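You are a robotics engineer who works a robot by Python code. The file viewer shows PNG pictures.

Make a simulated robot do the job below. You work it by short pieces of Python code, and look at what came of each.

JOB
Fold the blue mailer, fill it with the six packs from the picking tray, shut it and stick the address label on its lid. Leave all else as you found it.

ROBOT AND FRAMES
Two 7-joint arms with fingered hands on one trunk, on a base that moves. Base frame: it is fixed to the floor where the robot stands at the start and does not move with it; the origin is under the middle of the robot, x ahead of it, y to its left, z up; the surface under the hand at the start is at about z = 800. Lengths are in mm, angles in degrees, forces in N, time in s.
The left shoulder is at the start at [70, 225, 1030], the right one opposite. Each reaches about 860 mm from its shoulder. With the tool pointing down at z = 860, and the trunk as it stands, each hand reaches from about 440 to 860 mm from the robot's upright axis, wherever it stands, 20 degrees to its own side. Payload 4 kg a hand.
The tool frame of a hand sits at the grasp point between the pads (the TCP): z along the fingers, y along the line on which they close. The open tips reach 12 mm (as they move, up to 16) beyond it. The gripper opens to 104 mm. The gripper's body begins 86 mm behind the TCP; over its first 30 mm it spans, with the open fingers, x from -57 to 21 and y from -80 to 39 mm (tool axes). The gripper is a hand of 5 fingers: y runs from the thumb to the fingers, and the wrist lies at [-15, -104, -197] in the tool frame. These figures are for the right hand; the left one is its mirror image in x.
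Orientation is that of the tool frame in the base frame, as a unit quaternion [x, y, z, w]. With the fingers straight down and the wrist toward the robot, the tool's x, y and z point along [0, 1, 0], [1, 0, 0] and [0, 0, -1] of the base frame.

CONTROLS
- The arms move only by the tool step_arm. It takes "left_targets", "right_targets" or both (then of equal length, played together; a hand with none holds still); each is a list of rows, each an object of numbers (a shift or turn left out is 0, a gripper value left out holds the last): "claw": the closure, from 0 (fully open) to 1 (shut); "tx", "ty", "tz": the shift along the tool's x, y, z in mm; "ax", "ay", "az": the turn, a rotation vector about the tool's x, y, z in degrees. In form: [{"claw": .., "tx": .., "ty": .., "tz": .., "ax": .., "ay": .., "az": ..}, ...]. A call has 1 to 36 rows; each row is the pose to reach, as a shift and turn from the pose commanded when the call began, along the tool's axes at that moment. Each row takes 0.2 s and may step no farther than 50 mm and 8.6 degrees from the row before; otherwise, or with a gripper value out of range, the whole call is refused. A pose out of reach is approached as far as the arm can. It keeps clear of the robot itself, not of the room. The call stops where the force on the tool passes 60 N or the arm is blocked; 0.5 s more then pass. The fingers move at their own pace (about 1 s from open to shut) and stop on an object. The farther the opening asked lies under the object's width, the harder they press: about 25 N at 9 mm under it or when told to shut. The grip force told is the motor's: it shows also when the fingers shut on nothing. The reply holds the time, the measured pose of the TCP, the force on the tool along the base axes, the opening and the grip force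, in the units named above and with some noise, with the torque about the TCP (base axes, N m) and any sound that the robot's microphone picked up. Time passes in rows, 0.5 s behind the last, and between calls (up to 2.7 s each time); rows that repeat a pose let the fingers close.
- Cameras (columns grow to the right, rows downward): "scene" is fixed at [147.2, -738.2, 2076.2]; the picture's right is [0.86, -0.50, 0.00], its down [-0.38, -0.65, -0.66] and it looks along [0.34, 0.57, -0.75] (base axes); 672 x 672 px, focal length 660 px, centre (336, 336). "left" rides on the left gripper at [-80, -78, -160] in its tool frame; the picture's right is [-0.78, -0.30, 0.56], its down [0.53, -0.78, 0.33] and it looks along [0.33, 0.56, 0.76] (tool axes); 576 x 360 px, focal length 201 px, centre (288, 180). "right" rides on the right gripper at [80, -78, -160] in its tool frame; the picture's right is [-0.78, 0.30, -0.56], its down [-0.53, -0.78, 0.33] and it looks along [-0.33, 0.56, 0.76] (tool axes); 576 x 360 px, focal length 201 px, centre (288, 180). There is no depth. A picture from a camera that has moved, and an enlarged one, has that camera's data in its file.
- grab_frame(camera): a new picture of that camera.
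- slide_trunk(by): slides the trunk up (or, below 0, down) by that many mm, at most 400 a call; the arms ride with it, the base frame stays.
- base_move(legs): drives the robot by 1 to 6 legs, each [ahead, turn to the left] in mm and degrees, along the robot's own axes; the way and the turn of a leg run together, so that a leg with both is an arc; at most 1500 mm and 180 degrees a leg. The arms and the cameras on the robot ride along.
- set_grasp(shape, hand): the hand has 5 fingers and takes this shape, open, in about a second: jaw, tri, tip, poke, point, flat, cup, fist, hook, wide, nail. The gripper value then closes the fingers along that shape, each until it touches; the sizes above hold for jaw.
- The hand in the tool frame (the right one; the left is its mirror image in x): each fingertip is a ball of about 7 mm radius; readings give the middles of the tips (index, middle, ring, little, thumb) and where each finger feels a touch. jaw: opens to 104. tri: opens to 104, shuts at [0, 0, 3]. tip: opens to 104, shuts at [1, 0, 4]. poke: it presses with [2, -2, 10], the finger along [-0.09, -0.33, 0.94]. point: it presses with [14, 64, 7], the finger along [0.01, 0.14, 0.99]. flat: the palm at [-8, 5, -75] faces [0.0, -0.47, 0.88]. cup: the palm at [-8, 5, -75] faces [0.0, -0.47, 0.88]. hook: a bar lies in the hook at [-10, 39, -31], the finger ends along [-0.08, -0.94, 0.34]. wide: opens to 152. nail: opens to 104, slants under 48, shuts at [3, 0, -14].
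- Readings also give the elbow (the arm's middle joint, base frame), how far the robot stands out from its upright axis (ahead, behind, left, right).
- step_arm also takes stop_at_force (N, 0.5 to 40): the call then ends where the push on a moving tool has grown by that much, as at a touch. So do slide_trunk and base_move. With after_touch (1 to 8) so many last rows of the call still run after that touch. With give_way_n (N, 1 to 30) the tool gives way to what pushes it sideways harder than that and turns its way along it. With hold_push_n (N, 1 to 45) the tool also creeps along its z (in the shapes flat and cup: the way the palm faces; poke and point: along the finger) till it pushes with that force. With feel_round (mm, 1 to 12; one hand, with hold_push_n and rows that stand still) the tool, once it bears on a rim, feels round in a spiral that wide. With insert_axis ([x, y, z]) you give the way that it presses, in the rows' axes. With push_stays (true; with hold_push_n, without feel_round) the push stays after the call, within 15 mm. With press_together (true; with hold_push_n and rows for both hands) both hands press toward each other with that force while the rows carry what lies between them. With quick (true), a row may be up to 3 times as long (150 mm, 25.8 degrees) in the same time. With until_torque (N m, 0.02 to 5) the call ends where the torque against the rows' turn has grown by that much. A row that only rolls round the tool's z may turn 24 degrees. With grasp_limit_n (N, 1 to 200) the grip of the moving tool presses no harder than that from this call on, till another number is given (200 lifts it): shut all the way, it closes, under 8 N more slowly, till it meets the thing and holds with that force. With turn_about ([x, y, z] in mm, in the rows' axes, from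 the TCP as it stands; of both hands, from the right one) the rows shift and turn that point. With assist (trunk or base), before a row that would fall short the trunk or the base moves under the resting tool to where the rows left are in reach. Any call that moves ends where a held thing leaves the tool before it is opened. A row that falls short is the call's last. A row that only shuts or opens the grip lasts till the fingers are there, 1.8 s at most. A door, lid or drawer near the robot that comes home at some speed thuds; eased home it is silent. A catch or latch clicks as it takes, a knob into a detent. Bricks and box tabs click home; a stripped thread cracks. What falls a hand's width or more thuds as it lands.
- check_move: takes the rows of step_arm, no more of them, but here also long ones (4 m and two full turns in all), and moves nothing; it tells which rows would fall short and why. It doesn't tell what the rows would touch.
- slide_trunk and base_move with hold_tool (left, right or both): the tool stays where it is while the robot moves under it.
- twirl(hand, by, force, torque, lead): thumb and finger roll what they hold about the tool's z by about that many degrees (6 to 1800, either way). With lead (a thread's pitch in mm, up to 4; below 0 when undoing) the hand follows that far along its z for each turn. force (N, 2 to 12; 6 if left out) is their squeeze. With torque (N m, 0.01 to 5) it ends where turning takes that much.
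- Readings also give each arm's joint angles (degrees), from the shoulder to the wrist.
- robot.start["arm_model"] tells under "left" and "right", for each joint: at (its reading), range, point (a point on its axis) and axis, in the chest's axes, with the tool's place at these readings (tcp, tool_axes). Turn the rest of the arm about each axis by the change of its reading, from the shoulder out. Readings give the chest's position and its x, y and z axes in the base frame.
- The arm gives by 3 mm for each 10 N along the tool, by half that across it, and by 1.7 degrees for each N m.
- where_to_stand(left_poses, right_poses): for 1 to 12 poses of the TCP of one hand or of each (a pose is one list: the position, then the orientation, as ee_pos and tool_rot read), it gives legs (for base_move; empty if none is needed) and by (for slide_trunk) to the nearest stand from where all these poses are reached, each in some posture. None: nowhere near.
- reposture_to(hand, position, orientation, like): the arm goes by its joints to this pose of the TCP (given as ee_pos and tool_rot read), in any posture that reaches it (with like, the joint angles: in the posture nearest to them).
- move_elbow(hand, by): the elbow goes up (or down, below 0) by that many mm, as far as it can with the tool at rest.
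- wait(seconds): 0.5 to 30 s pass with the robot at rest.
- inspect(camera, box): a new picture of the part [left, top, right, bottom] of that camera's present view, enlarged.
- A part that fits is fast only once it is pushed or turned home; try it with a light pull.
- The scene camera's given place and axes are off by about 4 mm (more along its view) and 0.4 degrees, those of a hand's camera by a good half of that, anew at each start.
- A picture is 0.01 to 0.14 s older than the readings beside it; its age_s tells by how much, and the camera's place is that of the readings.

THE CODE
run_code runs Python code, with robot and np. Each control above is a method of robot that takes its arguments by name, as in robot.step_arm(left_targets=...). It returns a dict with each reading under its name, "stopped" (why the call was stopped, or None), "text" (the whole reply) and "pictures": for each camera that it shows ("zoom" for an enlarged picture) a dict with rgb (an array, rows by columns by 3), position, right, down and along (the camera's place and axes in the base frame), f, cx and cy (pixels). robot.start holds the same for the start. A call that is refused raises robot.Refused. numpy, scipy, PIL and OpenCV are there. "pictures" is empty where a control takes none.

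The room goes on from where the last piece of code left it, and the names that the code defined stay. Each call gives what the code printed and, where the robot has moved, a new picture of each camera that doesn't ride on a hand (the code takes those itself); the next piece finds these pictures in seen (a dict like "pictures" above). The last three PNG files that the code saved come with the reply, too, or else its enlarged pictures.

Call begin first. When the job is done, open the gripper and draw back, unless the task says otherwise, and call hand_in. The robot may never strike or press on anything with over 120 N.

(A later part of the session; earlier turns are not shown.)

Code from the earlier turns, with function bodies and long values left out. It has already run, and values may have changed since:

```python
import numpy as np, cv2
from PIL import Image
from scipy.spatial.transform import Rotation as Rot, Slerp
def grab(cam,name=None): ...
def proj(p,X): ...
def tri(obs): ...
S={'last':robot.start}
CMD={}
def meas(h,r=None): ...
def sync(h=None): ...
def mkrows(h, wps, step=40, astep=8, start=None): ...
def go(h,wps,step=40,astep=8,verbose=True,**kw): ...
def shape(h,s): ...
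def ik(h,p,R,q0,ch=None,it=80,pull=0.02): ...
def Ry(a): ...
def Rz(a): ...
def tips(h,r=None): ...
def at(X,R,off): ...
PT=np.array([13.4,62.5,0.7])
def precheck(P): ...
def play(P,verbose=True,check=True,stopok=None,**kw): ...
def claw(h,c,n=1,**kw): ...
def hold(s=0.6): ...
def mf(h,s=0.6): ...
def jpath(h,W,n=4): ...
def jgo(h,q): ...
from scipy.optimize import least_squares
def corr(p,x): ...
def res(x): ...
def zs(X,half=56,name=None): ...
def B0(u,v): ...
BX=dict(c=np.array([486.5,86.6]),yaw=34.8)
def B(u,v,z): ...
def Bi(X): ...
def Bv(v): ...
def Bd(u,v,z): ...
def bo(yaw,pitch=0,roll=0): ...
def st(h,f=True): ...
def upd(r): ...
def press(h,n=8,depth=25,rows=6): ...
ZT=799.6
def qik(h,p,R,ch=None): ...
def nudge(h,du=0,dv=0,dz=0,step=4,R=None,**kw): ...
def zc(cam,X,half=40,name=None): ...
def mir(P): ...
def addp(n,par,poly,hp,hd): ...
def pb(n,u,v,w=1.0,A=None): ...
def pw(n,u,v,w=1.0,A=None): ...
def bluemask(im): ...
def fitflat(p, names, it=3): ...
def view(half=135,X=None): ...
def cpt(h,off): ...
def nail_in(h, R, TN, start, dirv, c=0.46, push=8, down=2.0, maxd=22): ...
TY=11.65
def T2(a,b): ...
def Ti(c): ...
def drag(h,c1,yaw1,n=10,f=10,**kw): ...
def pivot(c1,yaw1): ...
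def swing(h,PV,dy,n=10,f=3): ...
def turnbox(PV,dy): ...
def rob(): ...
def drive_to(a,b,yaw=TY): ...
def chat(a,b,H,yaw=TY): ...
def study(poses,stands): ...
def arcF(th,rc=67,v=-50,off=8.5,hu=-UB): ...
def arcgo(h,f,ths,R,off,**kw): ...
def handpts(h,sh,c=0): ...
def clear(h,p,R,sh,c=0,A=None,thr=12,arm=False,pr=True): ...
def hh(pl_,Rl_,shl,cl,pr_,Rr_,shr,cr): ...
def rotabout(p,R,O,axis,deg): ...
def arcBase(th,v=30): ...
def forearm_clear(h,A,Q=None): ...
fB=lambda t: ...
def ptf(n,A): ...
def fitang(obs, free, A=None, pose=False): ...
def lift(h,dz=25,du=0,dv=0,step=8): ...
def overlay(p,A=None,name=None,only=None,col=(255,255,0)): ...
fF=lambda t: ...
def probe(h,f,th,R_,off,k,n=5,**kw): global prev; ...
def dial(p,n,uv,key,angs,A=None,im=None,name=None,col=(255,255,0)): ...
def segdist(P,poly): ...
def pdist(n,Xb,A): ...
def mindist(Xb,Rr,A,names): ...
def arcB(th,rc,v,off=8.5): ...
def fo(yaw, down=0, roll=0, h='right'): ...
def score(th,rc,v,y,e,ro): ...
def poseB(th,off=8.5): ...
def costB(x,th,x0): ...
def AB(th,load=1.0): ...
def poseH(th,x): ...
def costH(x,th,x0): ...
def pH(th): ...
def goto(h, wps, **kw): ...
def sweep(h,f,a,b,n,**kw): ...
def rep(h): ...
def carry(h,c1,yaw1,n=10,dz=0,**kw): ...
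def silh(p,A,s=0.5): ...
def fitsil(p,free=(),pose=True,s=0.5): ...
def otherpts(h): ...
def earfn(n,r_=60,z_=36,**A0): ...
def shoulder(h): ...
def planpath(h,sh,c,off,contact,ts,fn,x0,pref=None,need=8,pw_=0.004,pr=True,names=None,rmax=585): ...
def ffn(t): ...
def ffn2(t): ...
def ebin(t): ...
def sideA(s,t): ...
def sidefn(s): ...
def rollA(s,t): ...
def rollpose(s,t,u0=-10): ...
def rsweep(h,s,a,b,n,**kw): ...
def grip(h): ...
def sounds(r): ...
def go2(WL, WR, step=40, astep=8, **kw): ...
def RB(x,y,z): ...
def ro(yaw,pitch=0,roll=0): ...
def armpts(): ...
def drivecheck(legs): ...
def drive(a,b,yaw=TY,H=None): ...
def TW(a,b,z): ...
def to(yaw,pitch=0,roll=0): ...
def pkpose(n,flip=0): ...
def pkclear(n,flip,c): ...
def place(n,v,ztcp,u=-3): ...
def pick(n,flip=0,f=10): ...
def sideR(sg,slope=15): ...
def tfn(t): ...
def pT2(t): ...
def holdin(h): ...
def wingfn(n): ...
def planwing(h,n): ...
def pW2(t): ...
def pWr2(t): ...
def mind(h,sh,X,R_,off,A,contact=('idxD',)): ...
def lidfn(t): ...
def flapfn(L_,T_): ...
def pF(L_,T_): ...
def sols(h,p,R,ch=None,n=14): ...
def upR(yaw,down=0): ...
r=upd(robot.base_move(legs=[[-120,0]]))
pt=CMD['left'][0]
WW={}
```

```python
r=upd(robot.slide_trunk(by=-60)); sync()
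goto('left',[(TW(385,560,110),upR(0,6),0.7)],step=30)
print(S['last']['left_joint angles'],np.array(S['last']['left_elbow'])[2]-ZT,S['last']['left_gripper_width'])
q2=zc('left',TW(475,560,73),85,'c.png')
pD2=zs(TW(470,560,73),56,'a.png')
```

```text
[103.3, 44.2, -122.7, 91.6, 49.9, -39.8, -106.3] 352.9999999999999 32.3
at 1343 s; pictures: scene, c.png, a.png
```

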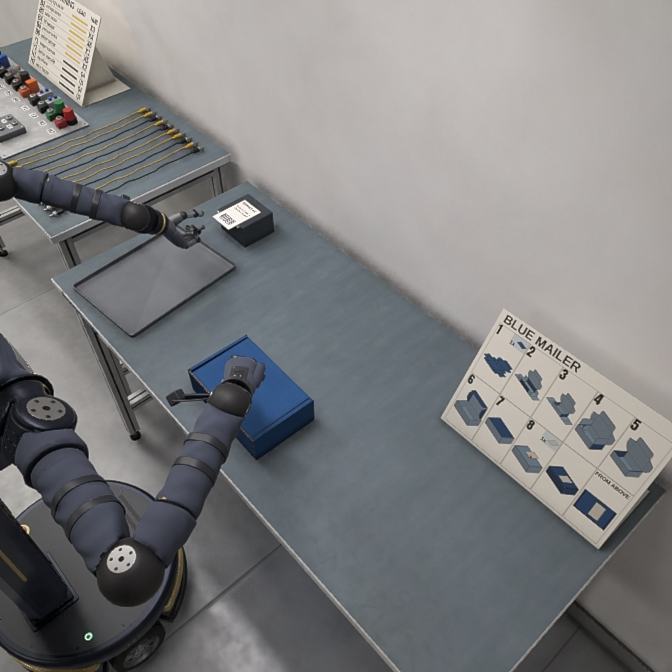

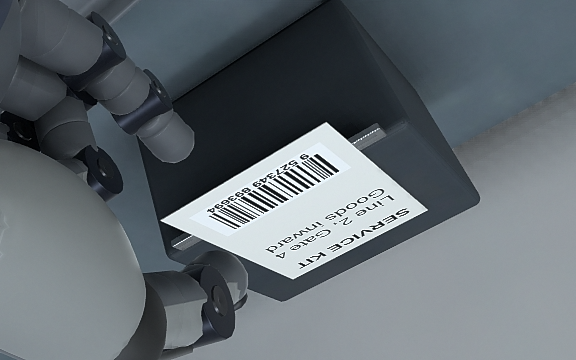

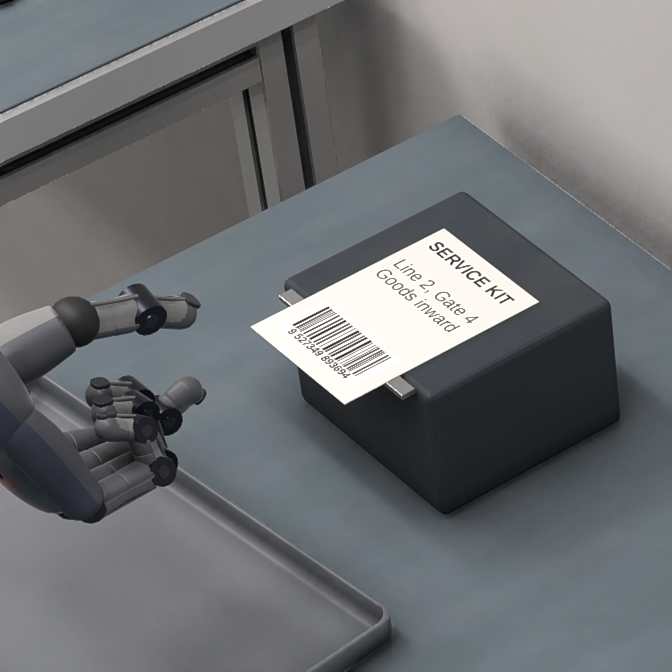

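```python
prs=[((250,327),(327,122)),((344,405),(160,220)),((539,301),(294,280)),((442,228),(428,210)),((278,296),(377,124)),((404,396),(171,241))]
LC=[]
for a,b in prs:
    X,res=tri([(pD2,*a),(q2,*b)]); LC.append(X); print(Ti(X[:2]),round(X[2]-ZT,1),res)
print([ (Ti(t[:2]),round(t[2]-ZT,1)) for t in tips('left')[[0,4]]])
for t in tips('left')[[0,4]]: print(proj(pD2,t),proj(q2,t))
```

```text
[441.4 592.4] 78.0 [np.float64(0.5), np.float64(0.5)]
[441.2 516.3] 77.7 [np.float64(0.6), np.float64(0.6)]
[555.1 515.7] 78.9 [np.float64(0.7), np.float64(0.7)]
[554.1 591.4] 79.0 [np.float64(0.4), np.float64(0.4)]
[465.4 604. ] 76.2 [np.float64(0.2), np.float64(0.2)]
[466.4 504.6] 75.2 [np.float64(0.4), np.float64(0.4)]
[(array([385.2, 561.3]), np.float64(87.5)), (array([389.5, 560.8]), np.float64(131.9))]
[185.9 392.6] [170.3 131.7]
[179.6 312.9] [217.5 272. ]
at 1343 s; pictures: none, as the robot has not moved
```

```python
RL=upR(0,0)
goto('left',[(TW(410,554.5,77.5),RL)],step=15)
goto('left',[(TW(448,554.5,77.5),RL)],step=8)
print([ (Ti(t[:2]),round(t[2]-ZT,1)) for t in tips('left')[[0,4]]],mf('left'))
claw('left',0.88,2)
print([ (Ti(t[:2]),round(t[2]-ZT,1)) for t in tips('left')[[0,4]]],mf('left'),S['last']['left_gripper_width'],S['last'].get('left_touch'))
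q2=zc('left',TW(460,555,77),70,'c.png')
pD3=zs(TW(470,560,73),56,'a.png')
```

```text
[(array([452.6, 556.4]), np.float64(54.8)), (array([450.9, 554.3]), np.float64(99.6))] [-0.   0.2 -0.1]
[(array([451.7, 555.5]), np.float64(63.8)), (array([450.5, 555.1]), np.float64(90.8))] [0.1 0.1 0.3] 8.8 None
at 1349 s; pictures: scene, c.png, a.png
```

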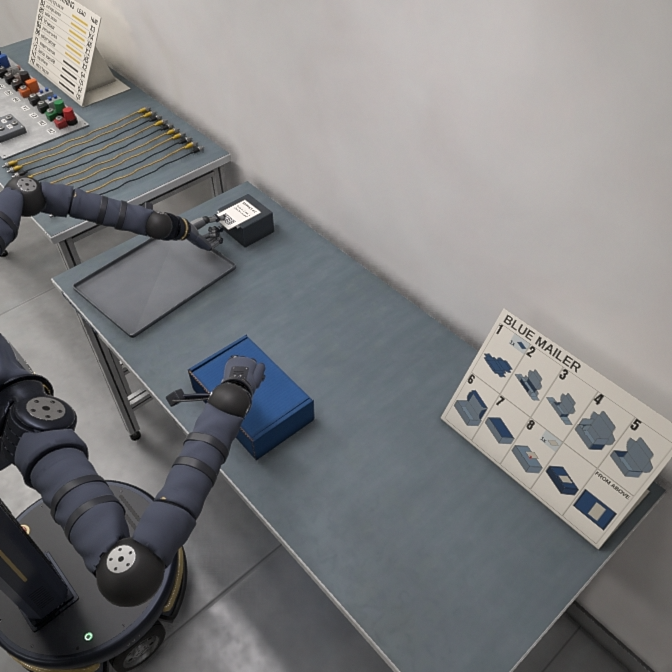

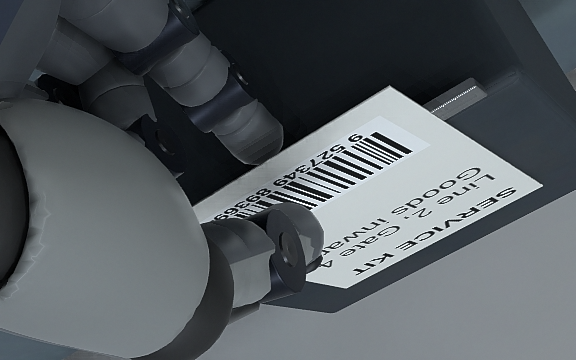

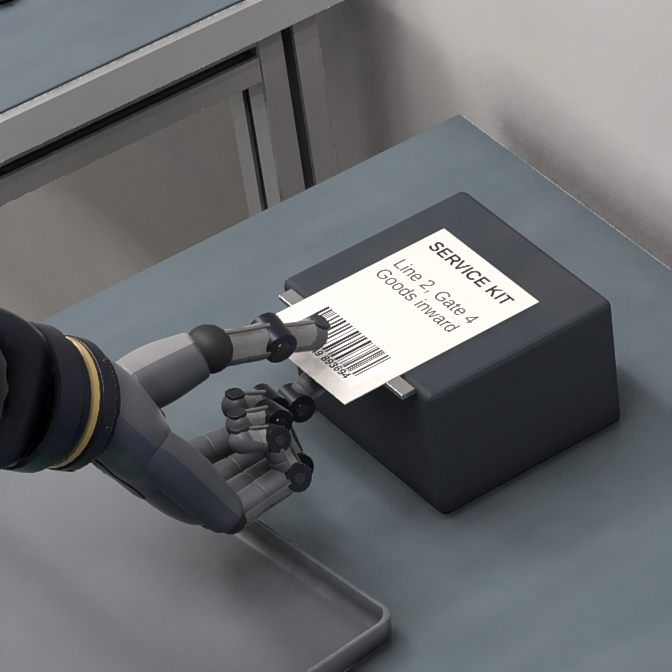

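```python
go('left',[(TW(450,554.5,77.8),RL)],verbose=False)
r=claw('left',1.0,3,grasp_limit_n=7.5); hold(0.6)
def ls(): 
    F=mf('left',0.5); print([ (Ti(t[:2]),round(t[2]-ZT,1)) for t in tips('left')[[0,4]]],'F',Bv(F),'w',S['last']['left_gripper_width'],{k:v for k,v in S['last'].items() if 'left' in k and 'grip' in k},[k for k,t in enumerate(S['last'].get('left_touch') or []) if t])
ls()
q2=zc('left',TW(460,555,77),70,'b.png')
r=go('left',[(TW(444,554.5,78.5),RL)],step=2,stop_at_force=6,verbose=False); print(r['stopped']); ls()
q3=zc('left',TW(460,555,77),70,'c.png')
pD3=zs(TW(470,560,73),56,'a.png')
```

```text
[(array([454.2, 555.9]), np.float64(70.2)), (array([452.3, 553.5]), np.float64(79.7))] F [ 0.2 -0.1  1.3] w 0.2 {'left_gripper_width': 0.2, 'left_gripper_force': 7.3} [0, 4]
stopped in row 4 (left hand): the force on the tool changed by as much as was asked; the commanded pose now lies on the row's line, as far along as the tool got
[(array([453.5, 555.6]), np.float64(70.1)), (array([451.6, 553.2]), np.float64(79.6))] F [2.3 0.7 1.1] w 0.2 {'left_gripper_width': 0.2, 'left_gripper_force': 8.0} [0, 4]
at 1353 s; pictures: scene, b.png, c.png, a.png
```

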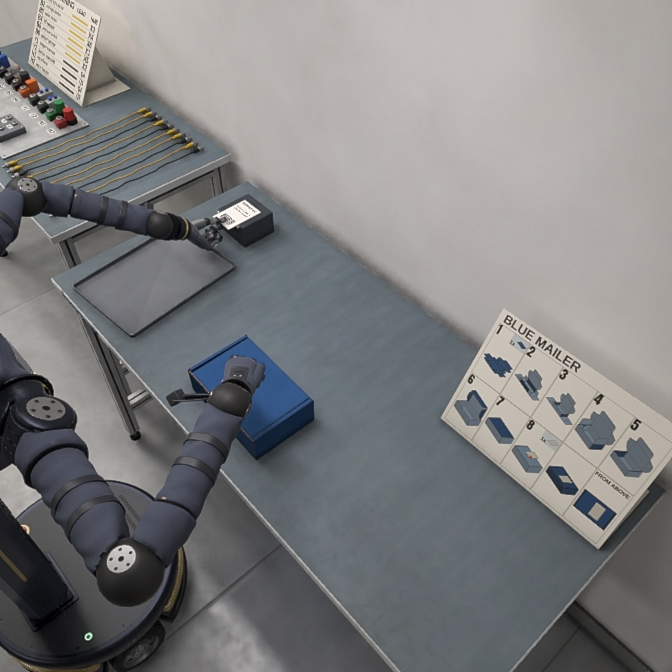

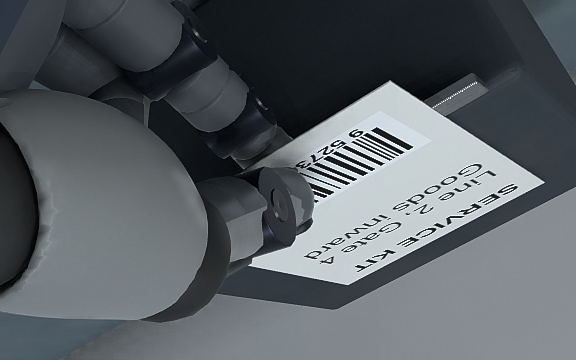

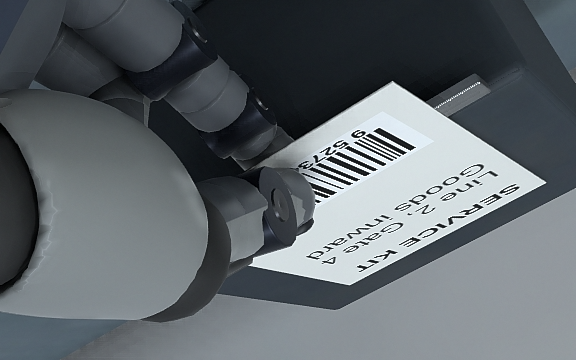

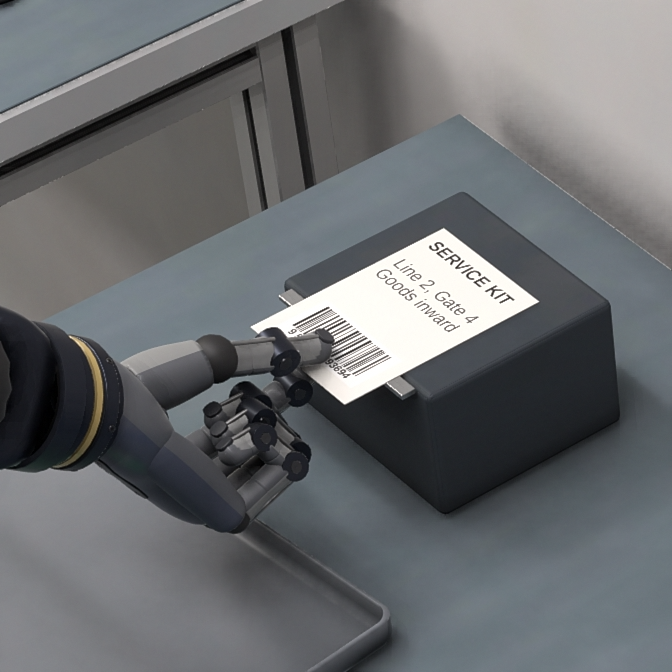

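```python
print(Ti(CMD['left'][0][:2]),CMD['left'][0][2]-ZT)
for i in range(4):
    r=go('left',[(CMD['left'][0]+[0,0,2.0],None)],step=2,verbose=False,stopok=True); print(r['stopped']); ls()
    if abs(S['last']['left_mean force'][2])>6 or r['stopped']: break
q3=zc('left',TW(460,555,77),70,'c.png')
pD3=zs(TW(470,560,73),56,'a.png')
```

```text
[449.1 553.1] 75.10000000000002
None
[(array([453.3, 556.4]), np.float64(72.8)), (array([451.7, 554. ]), np.float64(82.9))] F [-0.1 -0.1 -0.2] w 0.2 {'left_gripper_width': 0.2, 'left_gripper_force': 7.8} [0, 4]
None
[(array([452.4, 556.6]), np.float64(75.3)), (array([450.8, 554.2]), np.float64(85.4))] F [-0.  -0.  -0.4] w 0.2 {'left_gripper_width': 0.2, 'left_gripper_force': 7.7} [0, 4]
None
[(array([452.3, 556. ]), np.float64(77.8)), (array([450.7, 553.6]), np.float64(87.9))] F [ 0.2 -0.1  0.1] w 0.2 {'left_gripper_width': 0.2, 'left_gripper_force': 7.3} [0, 4]
None
[(array([452.6, 556.9]), np.float64(79.3)), (array([451. , 554.5]), np.float64(89.4))] F [-0.2  0.2 -0.1] w 0.2 {'left_gripper_width': 0.2, 'left_gripper_force': 7.3} [0, 4]
at 1358 s; pictures: scene, c.png, a.png
```

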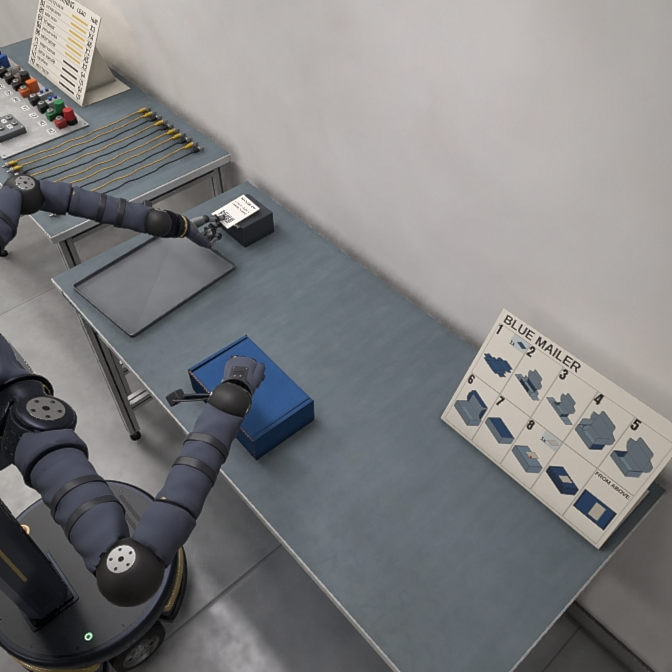

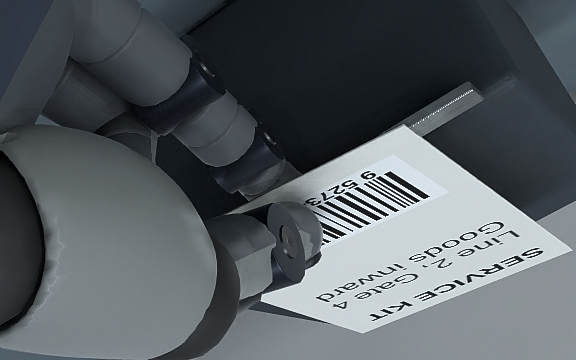

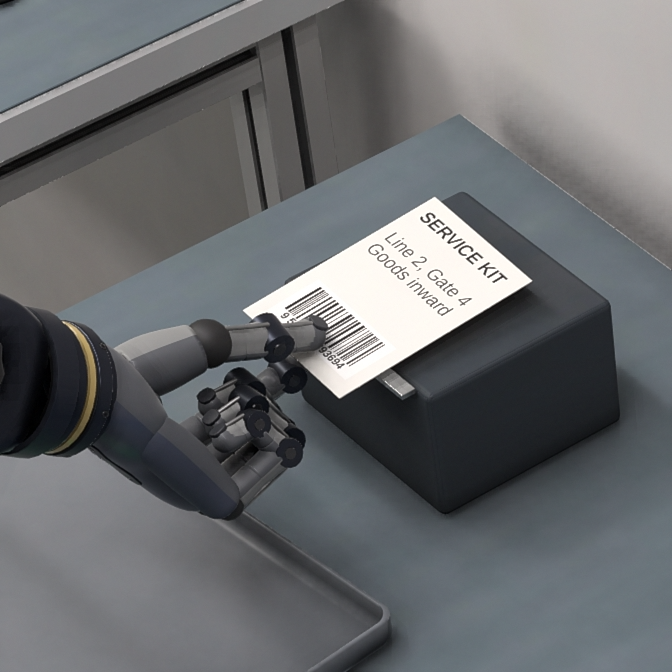

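```python
goto('left',[(CMD['left'][0]+[0,0,40],None),(TW(330,500,170),None)],step=15); ls()
pm,Rm=meas('left'); Xl=pm+Rm.apply([0,0,50])
q3=zc('left',Xl,75,'c.png')
pD3=zs(Xl,50,'a.png')
```

```text
[(array([333.9, 503.3]), np.float64(165.7)), (array([332.3, 500.9]), np.float64(175.8))] F [ 0.2 -0.   0. ] w 0.2 {'left_gripper_width': 0.2, 'left_gripper_force': 7.8} [0, 4]
at 1362 s; pictures: scene, c.png, a.png
```

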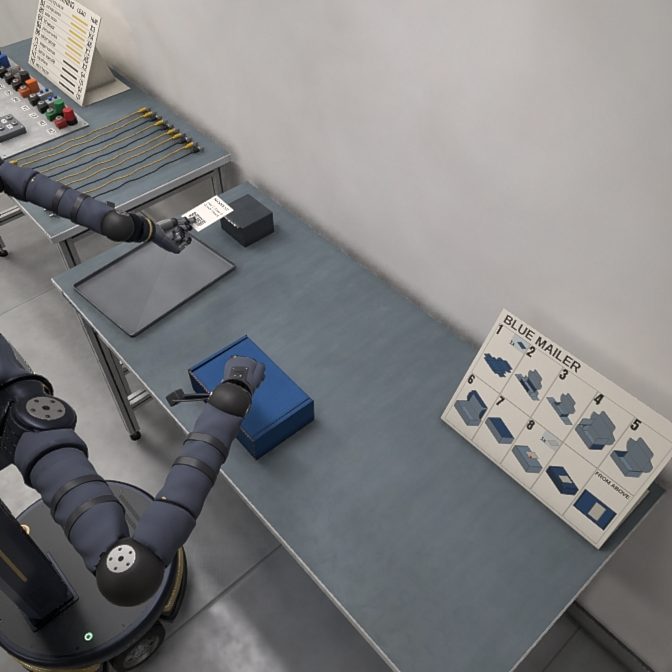

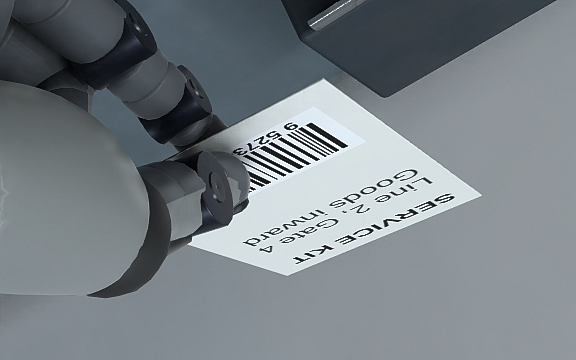

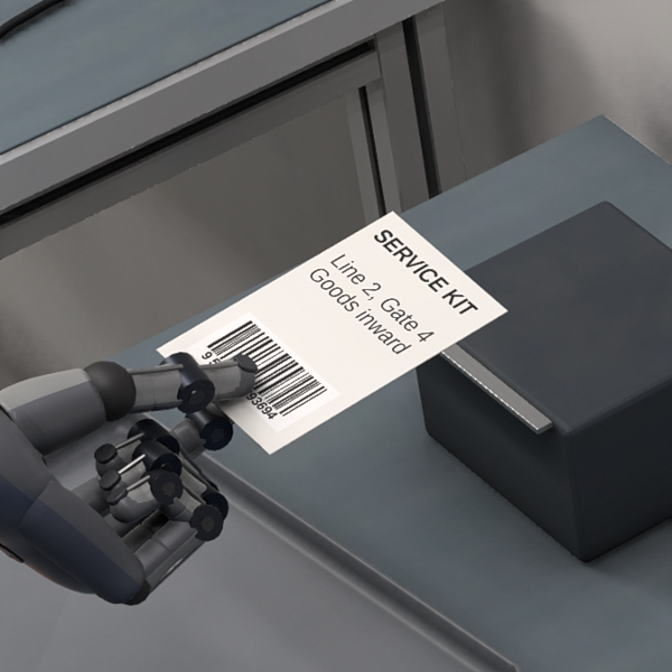

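```python
LL,LW=113.6,76
LK=np.array([[-LL/2,LW/2,0],[-LL/2,-LW/2,0],[LL/2,-LW/2,0],[LL/2,LW/2,0]])
def fitlab(obs,c0,R0):
    def f(x):
        X=c0+x[:3]+(Rot.from_rotvec(x[3:]/100)*R0).apply(LK); o=[]
        for p,k,uv in obs: o+=list((proj(p,X[k])-uv)*np.linalg.norm(X[k]-p['position'])/p['f'])
        return np.array(o)
    s=least_squares(f,np.zeros(6)); print('res',np.round(s.fun,1)); return c0+s.x[:3],Rot.from_rotvec(s.x[3:]/100)*R0
cL,RLb=fitlab([(pD3,0,(156,349)),(pD3,1,(271,454)),(pD3,2,(509,311)),(pD3,3,(392,211)),(q3,0,(322,79)),(q3,2,(288,275)),(q3,3,(482,196))],Xl,Rz(TY))
print(Ti(cL[:2]),cL[2]-ZT,(Rz(-TY)*RLb).as_euler('ZYX',degrees=True))
cT=Rm.inv().apply(cL-pm); RT=Rm.inv()*RLb; print(cT,cT+RT.apply(LK))
r=robot.inspect(camera='scene',box=[562,476,632,546]); pB=r['pictures']['zoom']; Image.fromarray(pB['rgb']).save('b.png')
```

```text
res [ 0.3 -0.3 -0.  -0.  -0.4 -0.6  0.1 -0.8 -0.4 -0.  -0.9 -0.2 -0.  -0.5]
[378.  501.4] 177.1131804638917 [ 0.1 -4.8  4.7]
[-0.8 -6.4 48.5] [[-38.3  -4.7  -8.6]
 [ 37.4   1.6  -7.5]
 [ 36.7  -8.1 105.7]
 [-39.1 -14.4 104.6]]
at 1362 s; pictures: b.png
```

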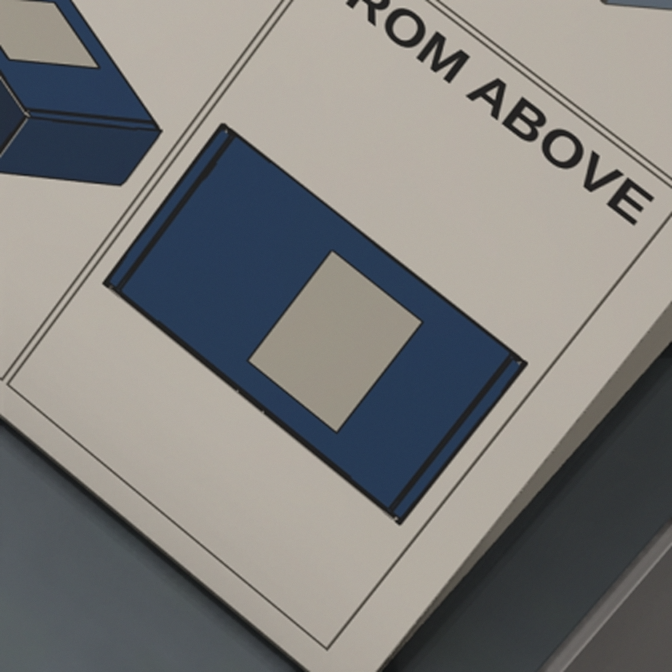

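```python
Hm=cv2.getPerspectiveTransform(np.float32([[222,123],[527,362],[401,524],[103,284]]),np.float32([[83,126.5],[83,-126.5],[-83,-126.5],[-83,126.5]]))
lab=cv2.perspectiveTransform(np.float32([[[332,250],[422,323],[337,432],[247,360]]]),Hm)[0]; print(lab,lab.mean(0))
r=upd(robot.slide_trunk(by=60)); sync()
goto('left',[(RB(570,200,ZT+225),upR(0,8))],step=25); ls()
drive(-400,30); ls()
print(Bi(CMD['left'][0]),Bi(CMD['right'][0]),Bi(shoulder('left')),S['last']['left_joint angles'])
p=view(130,B(0,60,100)); overlay(p,None,'a.png',only=['F','L','Sr','Sl','B'])
```

```text
[[ 56.9  17.6]
 [ 55.6 -57.9]
 [-57.  -57.2]
 [-57.2  18.6]] [ -0.4 -19.7]
[(array([236.3, 482.5]), np.float64(221.1)), (array([236.2, 481.6]), np.float64(230.4))] F [-0.   0.3 -0.3] w 0.2 {'left_gripper_width': 0.2, 'left_gripper_force': 8.1} [0, 4]
box clearance (117, 'Sl', 12) lowest 188
stand [-398.9   30.5] 11.1 1164.9
[(array([176.1, 228.7]), np.float64(219.6)), (array([176.4, 227.1]), np.float64(230.4))] F [-0.3 -0.2  0.5] w 0.2 {'left_gripper_width': 0.2, 'left_gripper_force': 7.4} [0, 4]
[ 12.1 182.  225.4] [-118.9 -318.   230.8] [-486.9  200.8  365.3] [113.3, 49.8, -118.8, 127.2, 48.0, -65.3, -90.1]
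at 1374 s; pictures: scene, a.png
```

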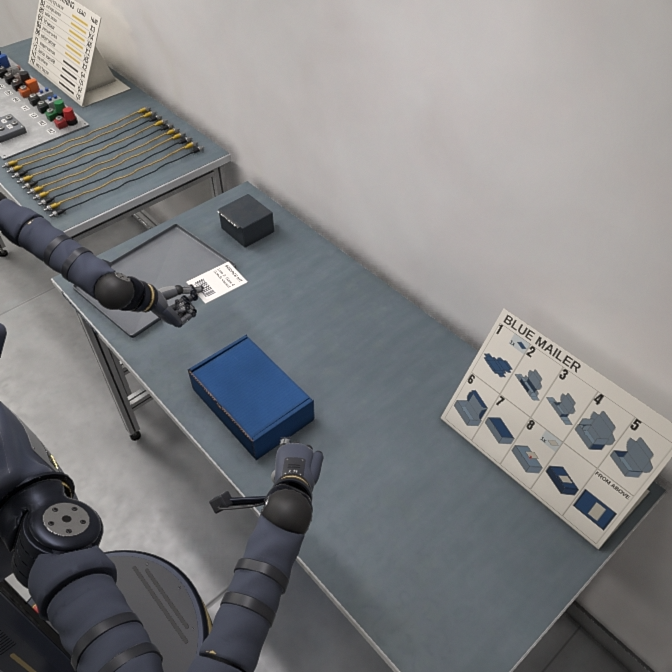

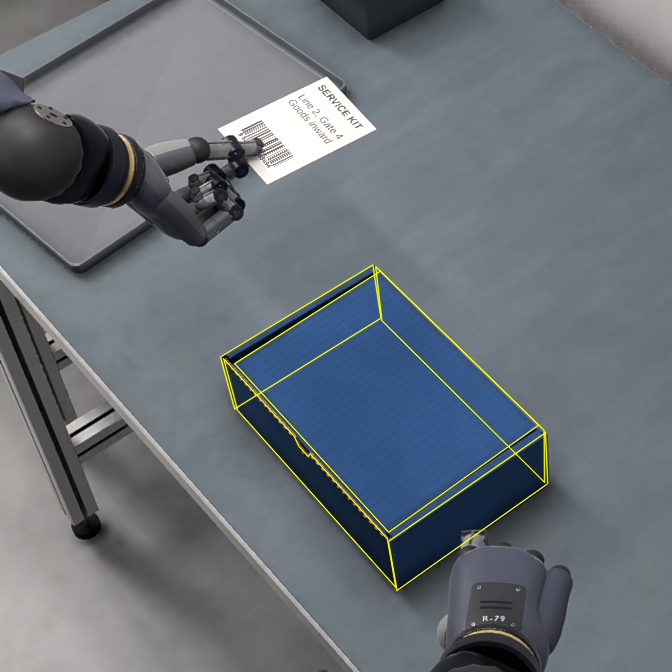

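```python
print([pb('L',u,0,0) for u in (165,185,240,300,319)])
print(S['last']['left_fingertips'] if 'left_fingertips' in S['last'] else Rm.inv().apply(tips('left')-meas('left')[0]))
pm,Rm=meas('left'); print(Rm.inv().apply(tips('left')-pm))
def laypose(phi,dz=0,ue=56,ve=-20):
    Rl_=Rz(BX['yaw'])*Ry(phi); E=B(ue,ve,81.0+dz); c=E-Rl_.apply([LL/2,0,0]); R_=Rl_*RT.inv(); return c-R_.apply(cT),R_
for phi in (14,17,20,23):
    p_,R_=laypose(phi); print(phi,Bi(p_),qik('left',p_,R_),clear('left',p_,R_,'tip',1,pr=False,thr=15),clear('left',p_,R_,'tip',0.88,pr=False,thr=15))
RP=bo(85,10,0); Xp=B(38,-20,93); print(qik('right',at(Xp,RP,PT),RP),hh(*laypose(18),'tip',1,at(Xp,RP,PT),RP,'point',0))
```

```text
[array([78. ,  0. , 79.1]), array([58. ,  0. , 78.4]), array([ 3.1,  0. , 76.6]), array([-56.9,   0. ,  74.6]), array([-75.9,   0. ,  74. ])]
[[-2.3, 5.4, 4.3], [8.7, -1.7, -57.6], [25.1, -4.1, -65.8], [37.4, -6.4, -70.0], [-0.7, -5.4, 3.1]]
[[ -2.3   5.4   4.3]
 [  8.7  -1.7 -57.6]
 [ 25.1  -4.1 -65.8]
 [ 37.4  -6.4 -70. ]
 [ -0.7  -5.4   3.1]]
14 [-47.1 -20.7 104.5] ([87, 16, -105, 115, 45, -82, -71], np.float64(0.0)) [('F', 'midP', -0.8), ('L', 'midP', 6.4), ('T', 'midP', 6.4)] [('F', 'midP', -0.8), ('L', 'idxM', 5.3), ('T', 'midP', 6.4)]
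17 [-45.7 -20.7 109.8] ([88, 16, -104, 114, 51, -80, -73], np.float64(0.0)) [('F', 'midP', 6.2), ('L', 'midP', 12.6), ('T', 'midP', 12.6)] [('F', 'midP', 6.2), ('L', 'idxM', 11.3), ('T', 'midP', 12.6)]
20 [-44.1 -20.7 115.1] ([90, 16, -103, 113, 56, -79, -75], np.float64(0.0)) [('F', 'midP', 13.3)] [('F', 'midP', 13.3)]
23 [-42.2 -20.7 120.3] ([91, 16, -102, 111, 61, -78, -78], np.float64(0.0)) [] []
([61, 28, -58, 72, 97, -67, -55], np.float64(0.0)) (63.0, 'thbD', 'thbD')
at 1374 s; pictures: none, as the robot has not moved
```

```python
p_,R_=laypose(18,60); goto('left',[(p_,R_)],step=25); p_,R_=laypose(18,20); goto('left',[(p_,R_)],step=10); ls()
goto('right',[(at(B(38,-130,170),RP,PT),RP)],step=35)
pm,Rm=meas('left'); Xl=pm+Rm.apply(cT)
q3=zc('left',Xl,75,'c.png'); pD3=zs(Xl,70,'a.png')
Xc=pm+Rm.apply(cT+RT.apply(LK)); print(Bi(Xc)); print(proj(pD3,Xc),proj(q3,Xc))
```

```text
[(array([111.9,  26.7]), np.float64(124.5)), (array([115.,  26.]), np.float64(134.1))] F [-0.1 -0.2  0.5] w 0.2 {'left_gripper_width': 0.2, 'left_gripper_force': 7.5} [0, 4]
[[-52.9  18.3 136.7]
 [-52.9 -57.7 136.5]
 [ 55.2 -57.6 101.7]
 [ 55.2  18.4 101.9]]
[[190.1 326.6]
 [288.5 430.8]
 [487.4 350.3]
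 [388.8 253.2]] [[310.8  60.8]
 [ 58.1 188.9]
 [274.8 254.8]
 [472.  175.8]]
at 1380 s; pictures: scene, c.png, a.png
```

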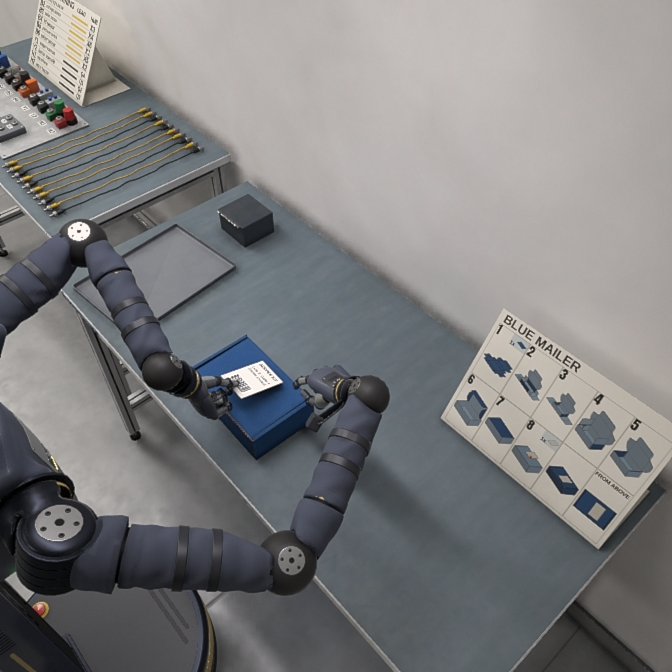

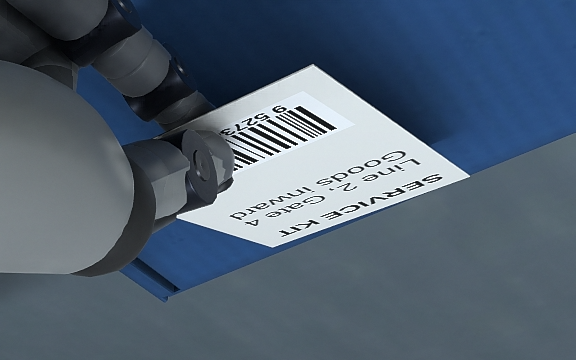

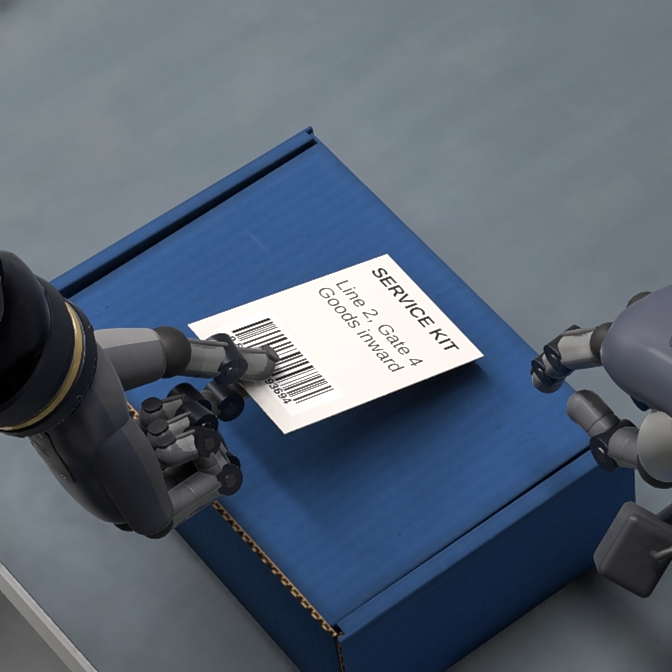

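```python
cL,RLb=fitlab([(pD3,0,(188,325)),(pD3,1,(283,434)),(pD3,2,(484,356)),(pD3,3,(387,254)),(q3,0,(314,64)),(q3,2,(270,248)),(q3,3,(471,176))],Xl,Rm*RT)
print(Bi(cL+RLb.apply(LK)),(Rz(-BX['yaw'])*RLb).as_euler('ZYX',degrees=True))
cT=Rm.inv().apply(cL-pm); RT=Rm.inv()*RLb
p_,R_=laypose(18,5); goto('left',[(p_,R_)],step=8); ls()
p_,R_=laypose(18,-2.5); r=go('left',[(p_,R_)],step=2,stop_at_force=2,verbose=False); print(r['stopped']); ls()
pm,Rm=meas('left'); Xl=pm+Rm.apply(cT); print(Bi(pm+Rm.apply(cT+RT.apply(LK))))
q3=zc('left',Xl,75,'c.png'); pD3=zs(Xl,70,'a.png')
```

```text
res [-0.2 -0.3  0.3 -0.2 -0.2 -0.1  0.2 -0.1 -0.3 -0.3 -0.  -0.2 -0.2  0.1]
[[-53.6  19.  138.3]
 [-55.1 -57.  135.6]
 [ 52.7 -57.8  99.9]
 [ 54.2  18.1 102.6]] [-0.4 18.3  2.1]
[(array([114.7,  25.4]), np.float64(108.1)), (array([117.7,  25.2]), np.float64(117.8))] F [ 0.2 -0.3 -0.3] w 0.2 {'left_gripper_width': 0.2, 'left_gripper_force': 7.3} [0, 4]
None
[(array([114.9,  26.2]), np.float64(101.0)), (array([117.9,  25.9]), np.float64(110.7))] F [-0.2  0.4  0.3] w 0.2 {'left_gripper_width': 0.2, 'left_gripper_force': 7.6} [0, 4]
[[-51.8  18.8 112.6]
 [-51.9 -57.1 112.7]
 [ 56.2 -57.3  77.6]
 [ 56.3  18.7  77.5]]
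at 1383 s; pictures: scene, c.png, a.png
```

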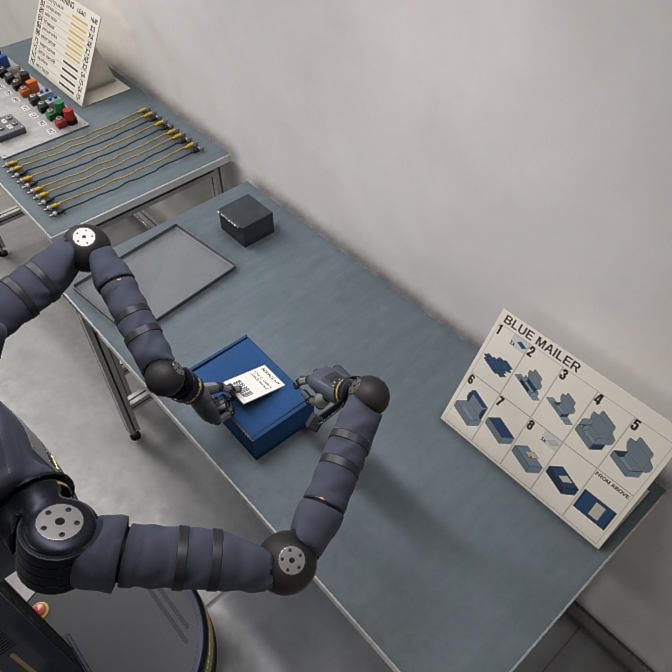

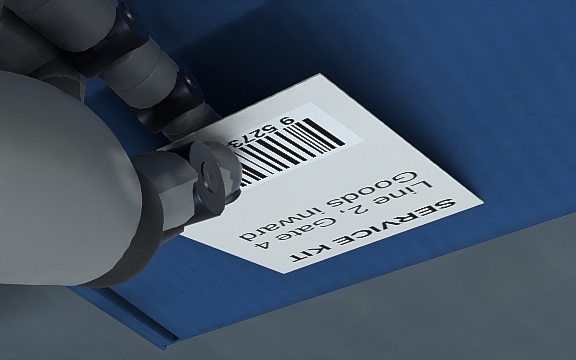

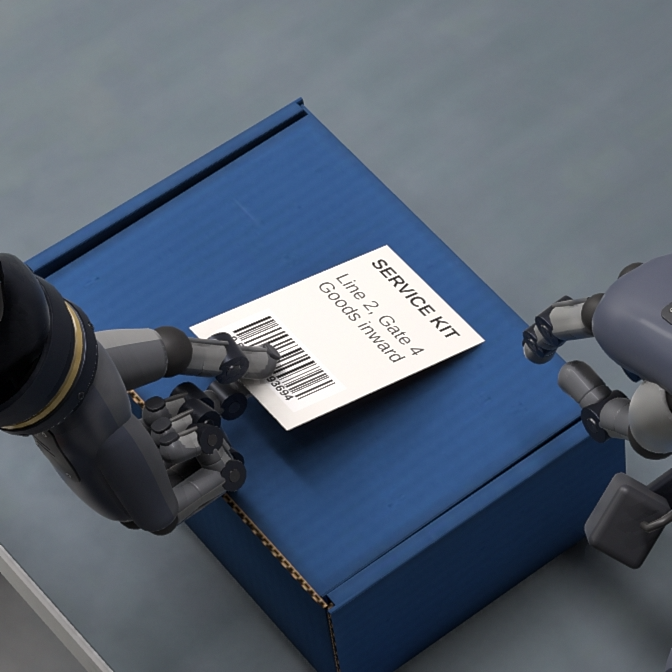

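```python
cL,RLb=fitlab([(pD3,0,(189,327)),(pD3,1,(286,431)),(pD3,2,(485,341)),(pD3,3,(387,245)),(q3,0,(320,73)),(q3,2,(281,273)),(q3,3,(484,203))],Xl,Rm*RT)
print(Bi(cL+RLb.apply(LK)),(Rz(-BX['yaw'])*RLb).as_euler('ZYX',degrees=True))
goto('right',[(at(B(40,-60,125),RP,PT),RP),(at(B(40,-20,104),RP,PT),RP)],step=20)
print(Bi(tips('right'))[0])
pD4=zs(Xl,70,'a.png')
```

```text
res [ 0.2 -0.6  0.2 -0.5 -0.1 -0.4  0.1 -1.  -0.7 -0.7 -0.6 -0.5 -0.5 -0.2]
[[-51.3  18.8 113.9]
 [-51.4 -57.2 113.4]
 [ 58.4 -57.2  84.3]
 [ 58.5  18.8  84.8]] [ 0.  14.8  0.4]
[ 38.6 -21.9 104.7]
at 1385 s; pictures: scene, a.png
```

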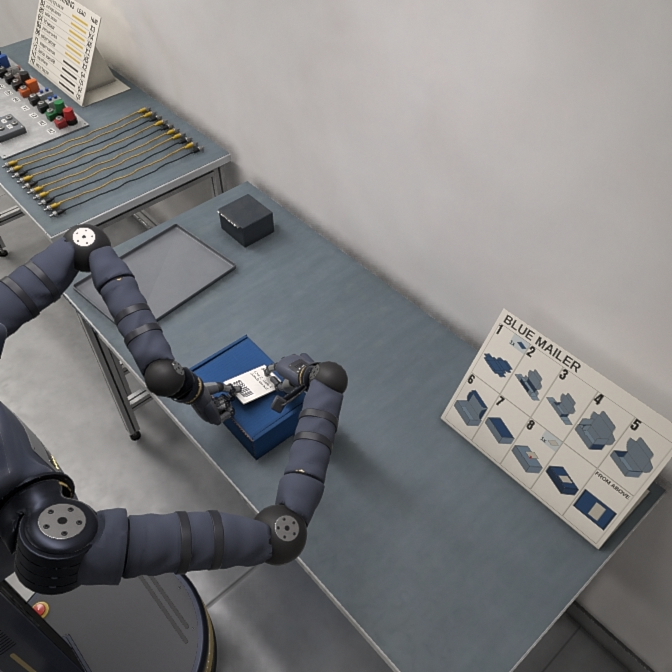

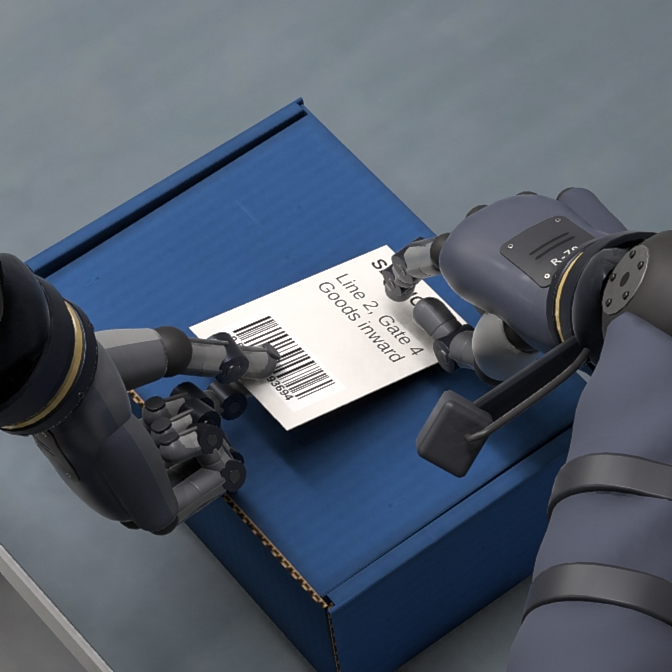

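```python
r=go('right',[(CMD['right'][0]-[0,0,16],None)],step=1.5,stop_at_force=1.2,verbose=False); print(r['stopped'])
r=play({'right':[(CMD['right'][0],CMD['right'][1],None)]*5},hold_push_n=2.5,push_stays=True,check=False,verbose=False); st('right')
pD4=zs(Xl,70,'a.png')
r=claw('left',0.86,3); ls(); st('right')
pD4=zs(Xl,70,'b.png')
```

```text
stopped in row 11 (right hand): the force on the tool changed by as much as was asked; the commanded pose now lies on the row's line, as far along as the tool got
R tcp [ 48.1 -82.8  80.4] idx [ 39.  -19.4  91.6] mid [  56.7 -100.3  135.3] thb [ 32.  -56.8 113. ] F [ 0.4 -0.3  2.7] touch [[14.7, 62.0, 5.0], None, None, None, None]
[(array([110.5,  23. ]), np.float64(93.4)), (array([121.7,  25.8]), np.float64(120.8))] F [-0.6  0.2 -0.3] w 15.6 {'left_gripper_width': 15.6, 'left_gripper_force': 0.1} [0]
R tcp [ 46.9 -82.7  78.5] idx [ 38.5 -20.2  89.5] mid [  55.3 -100.3  133.4] thb [ 30.8 -56.7 111.1] F [ 0.1 -0.1  2. ] touch [[15.5, 62.2, 5.6], None, None, None, None]
at 1393 s; pictures: scene, a.png, b.png
```

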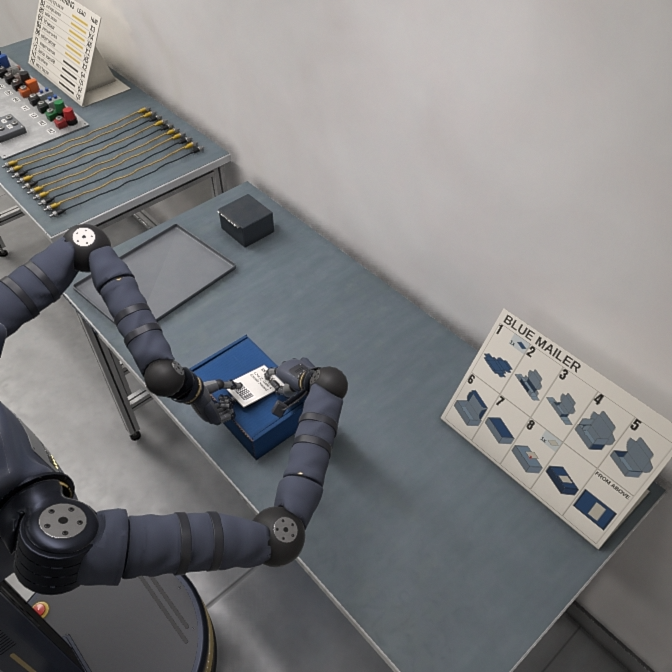

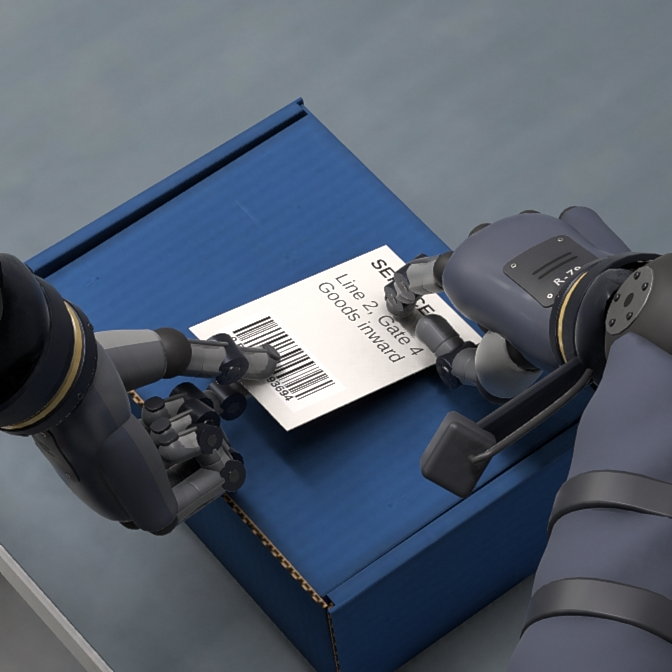

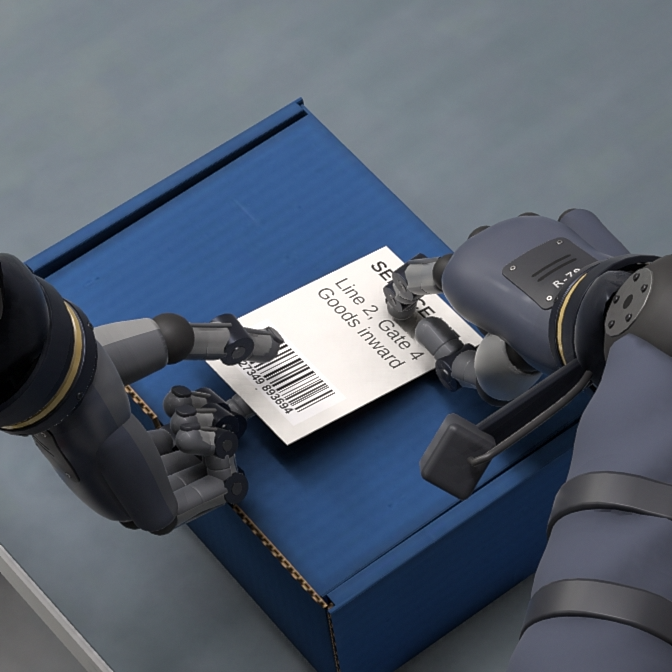

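```python
c0=CMD['left'][0].copy()
r=go('left',[(c0+Bd(-12,0,2.5),None),(c0+Bd(-32,0,7),None)],step=3,verbose=False,stopok=True); print(r['stopped']); sounds(r); ls(); st('right')
goto('left',[(c0+Bd(-60,20,50),None)],step=15)
pD4=zs(Xl,70,'b.png')
```

```text
None
[(array([79.1, 24.7]), np.float64(101.9)), (array([89.4, 27.4]), np.float64(128.5))] F [-0.1  0.1 -0. ] w 13.1 {'left_gripper_width': 13.1, 'left_gripper_force': 0.1} []
R tcp [ 47.2 -79.2  72.7] idx [ 39.2 -15.8  83.6] mid [ 55.9 -96.6 127.6] thb [ 31.1 -53.2 105.3] F [ 0.  -0.4  1.6] touch [[13.8, 62.0, 4.9], None, None, None, None]
at 1398 s; pictures: scene, b.png
```

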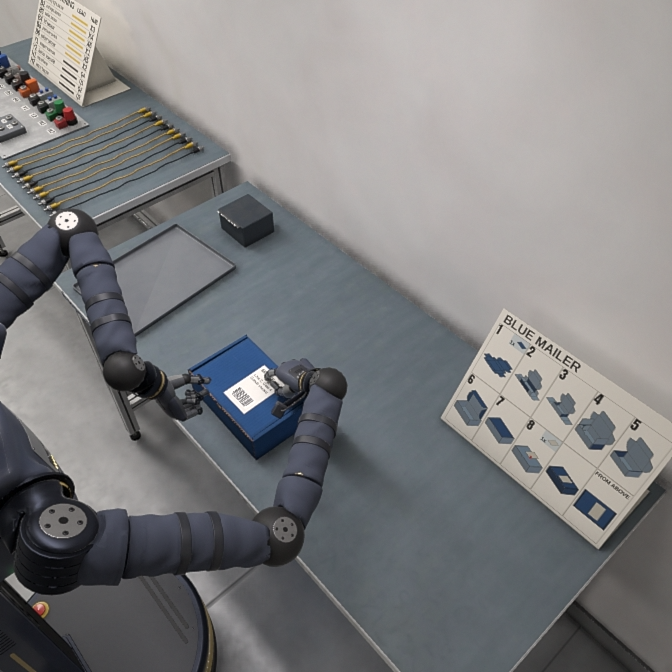

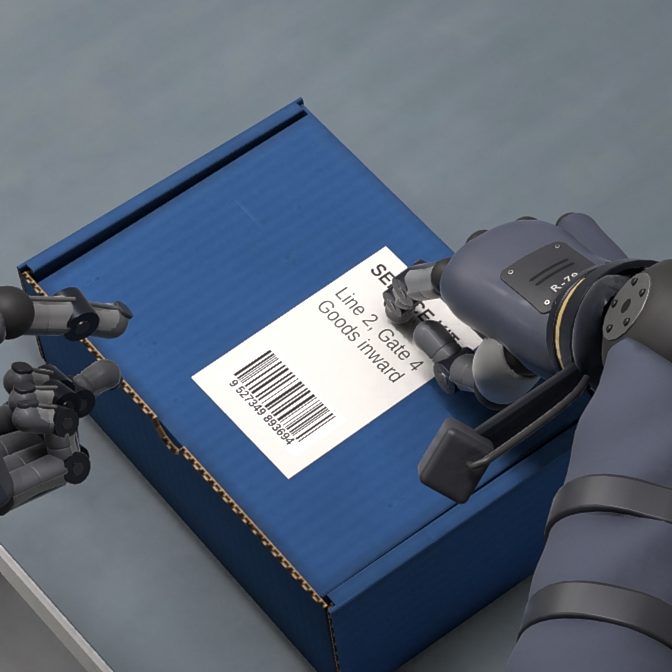

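```python
r=play({'right':[(CMD['right'][0],CMD['right'][1],None)]*8},hold_push_n=8,check=False,verbose=False); sounds(r); st('right')
lift('right',20)
goto('left',[(B(-110,200,190),None)],step=30)
def dab(u,v,n=8):
    goto('right',[(at(B(u,v,97),RP,PT),RP)],step=15)
    r=go('right',[(CMD['right'][0]-[0,0,22],None)],step=3,stop_at_force=2.5,verbose=False)
    r=play({'right':[(CMD['right'][0],CMD['right'][1],None)]*7},hold_push_n=n,check=False,verbose=False); sounds(r)
    F=Bv(S['last'].get('right_mean force',S['last']['right_wrist_force'])); print((u,v),Bi(tips('right'))[0],np.round(F,1),[k for k,t in enumerate(S['last'].get('right_touch') or []) if t])
    lift('right',16)
dab(0,-20)
pD4=zs(Xl,70,'b.png')
```

```text
R tcp [ 47.7 -79.8  71.1] idx [ 38.9 -16.8  83.3] mid [ 56.1 -97.9 125.8] thb [ 31.5 -54.1 104. ] F [-0.6 -2.5  7.3] touch [[14.1, 61.8, 4.1], None, None, None, None]
L p [291.4 313.6 988.7] F [ 0.5 -0.1  0.1] w 13.1 g 0.1 J [114, 64, -117, 144, 61, -68, -91]
  > left hand out of reach, approached as far as the arm can: row 1 (row 1: joint 4 at its end (1 is at the shoulder); short by 5.0 mm and 0.0 degrees)
Traceback (most recent call last):
  File "code181", line 3, in <module>
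    goto('left',[(B(-110,200,190),None)],step=30)
    ~~~~^^^^^^^^^^^^^^^^^^^^^^^^^^^^^^^^^^^^^^^^^
  File "code62", line 7, in goto
    sync(h); r=go(h,[tgt],verbose=False,check=False,step=10)
               ~~^^^^^^^^^^^^^^^^^^^^^^^^^^^^^^^^^^^^^^^^^^^
  File "code5", line 70, in go
    return play({h:mkrows(h,wps,step,astep)},verbose=verbose,**kw)
  File "code15", line 29, in play
    extra(r); raise Abort('stopped or short')
              ^^^^^^^^^^^^^^^^^^^^^^^^^^^^^^^
Abort: stopped or short
at 1404 s; pictures: scene
```

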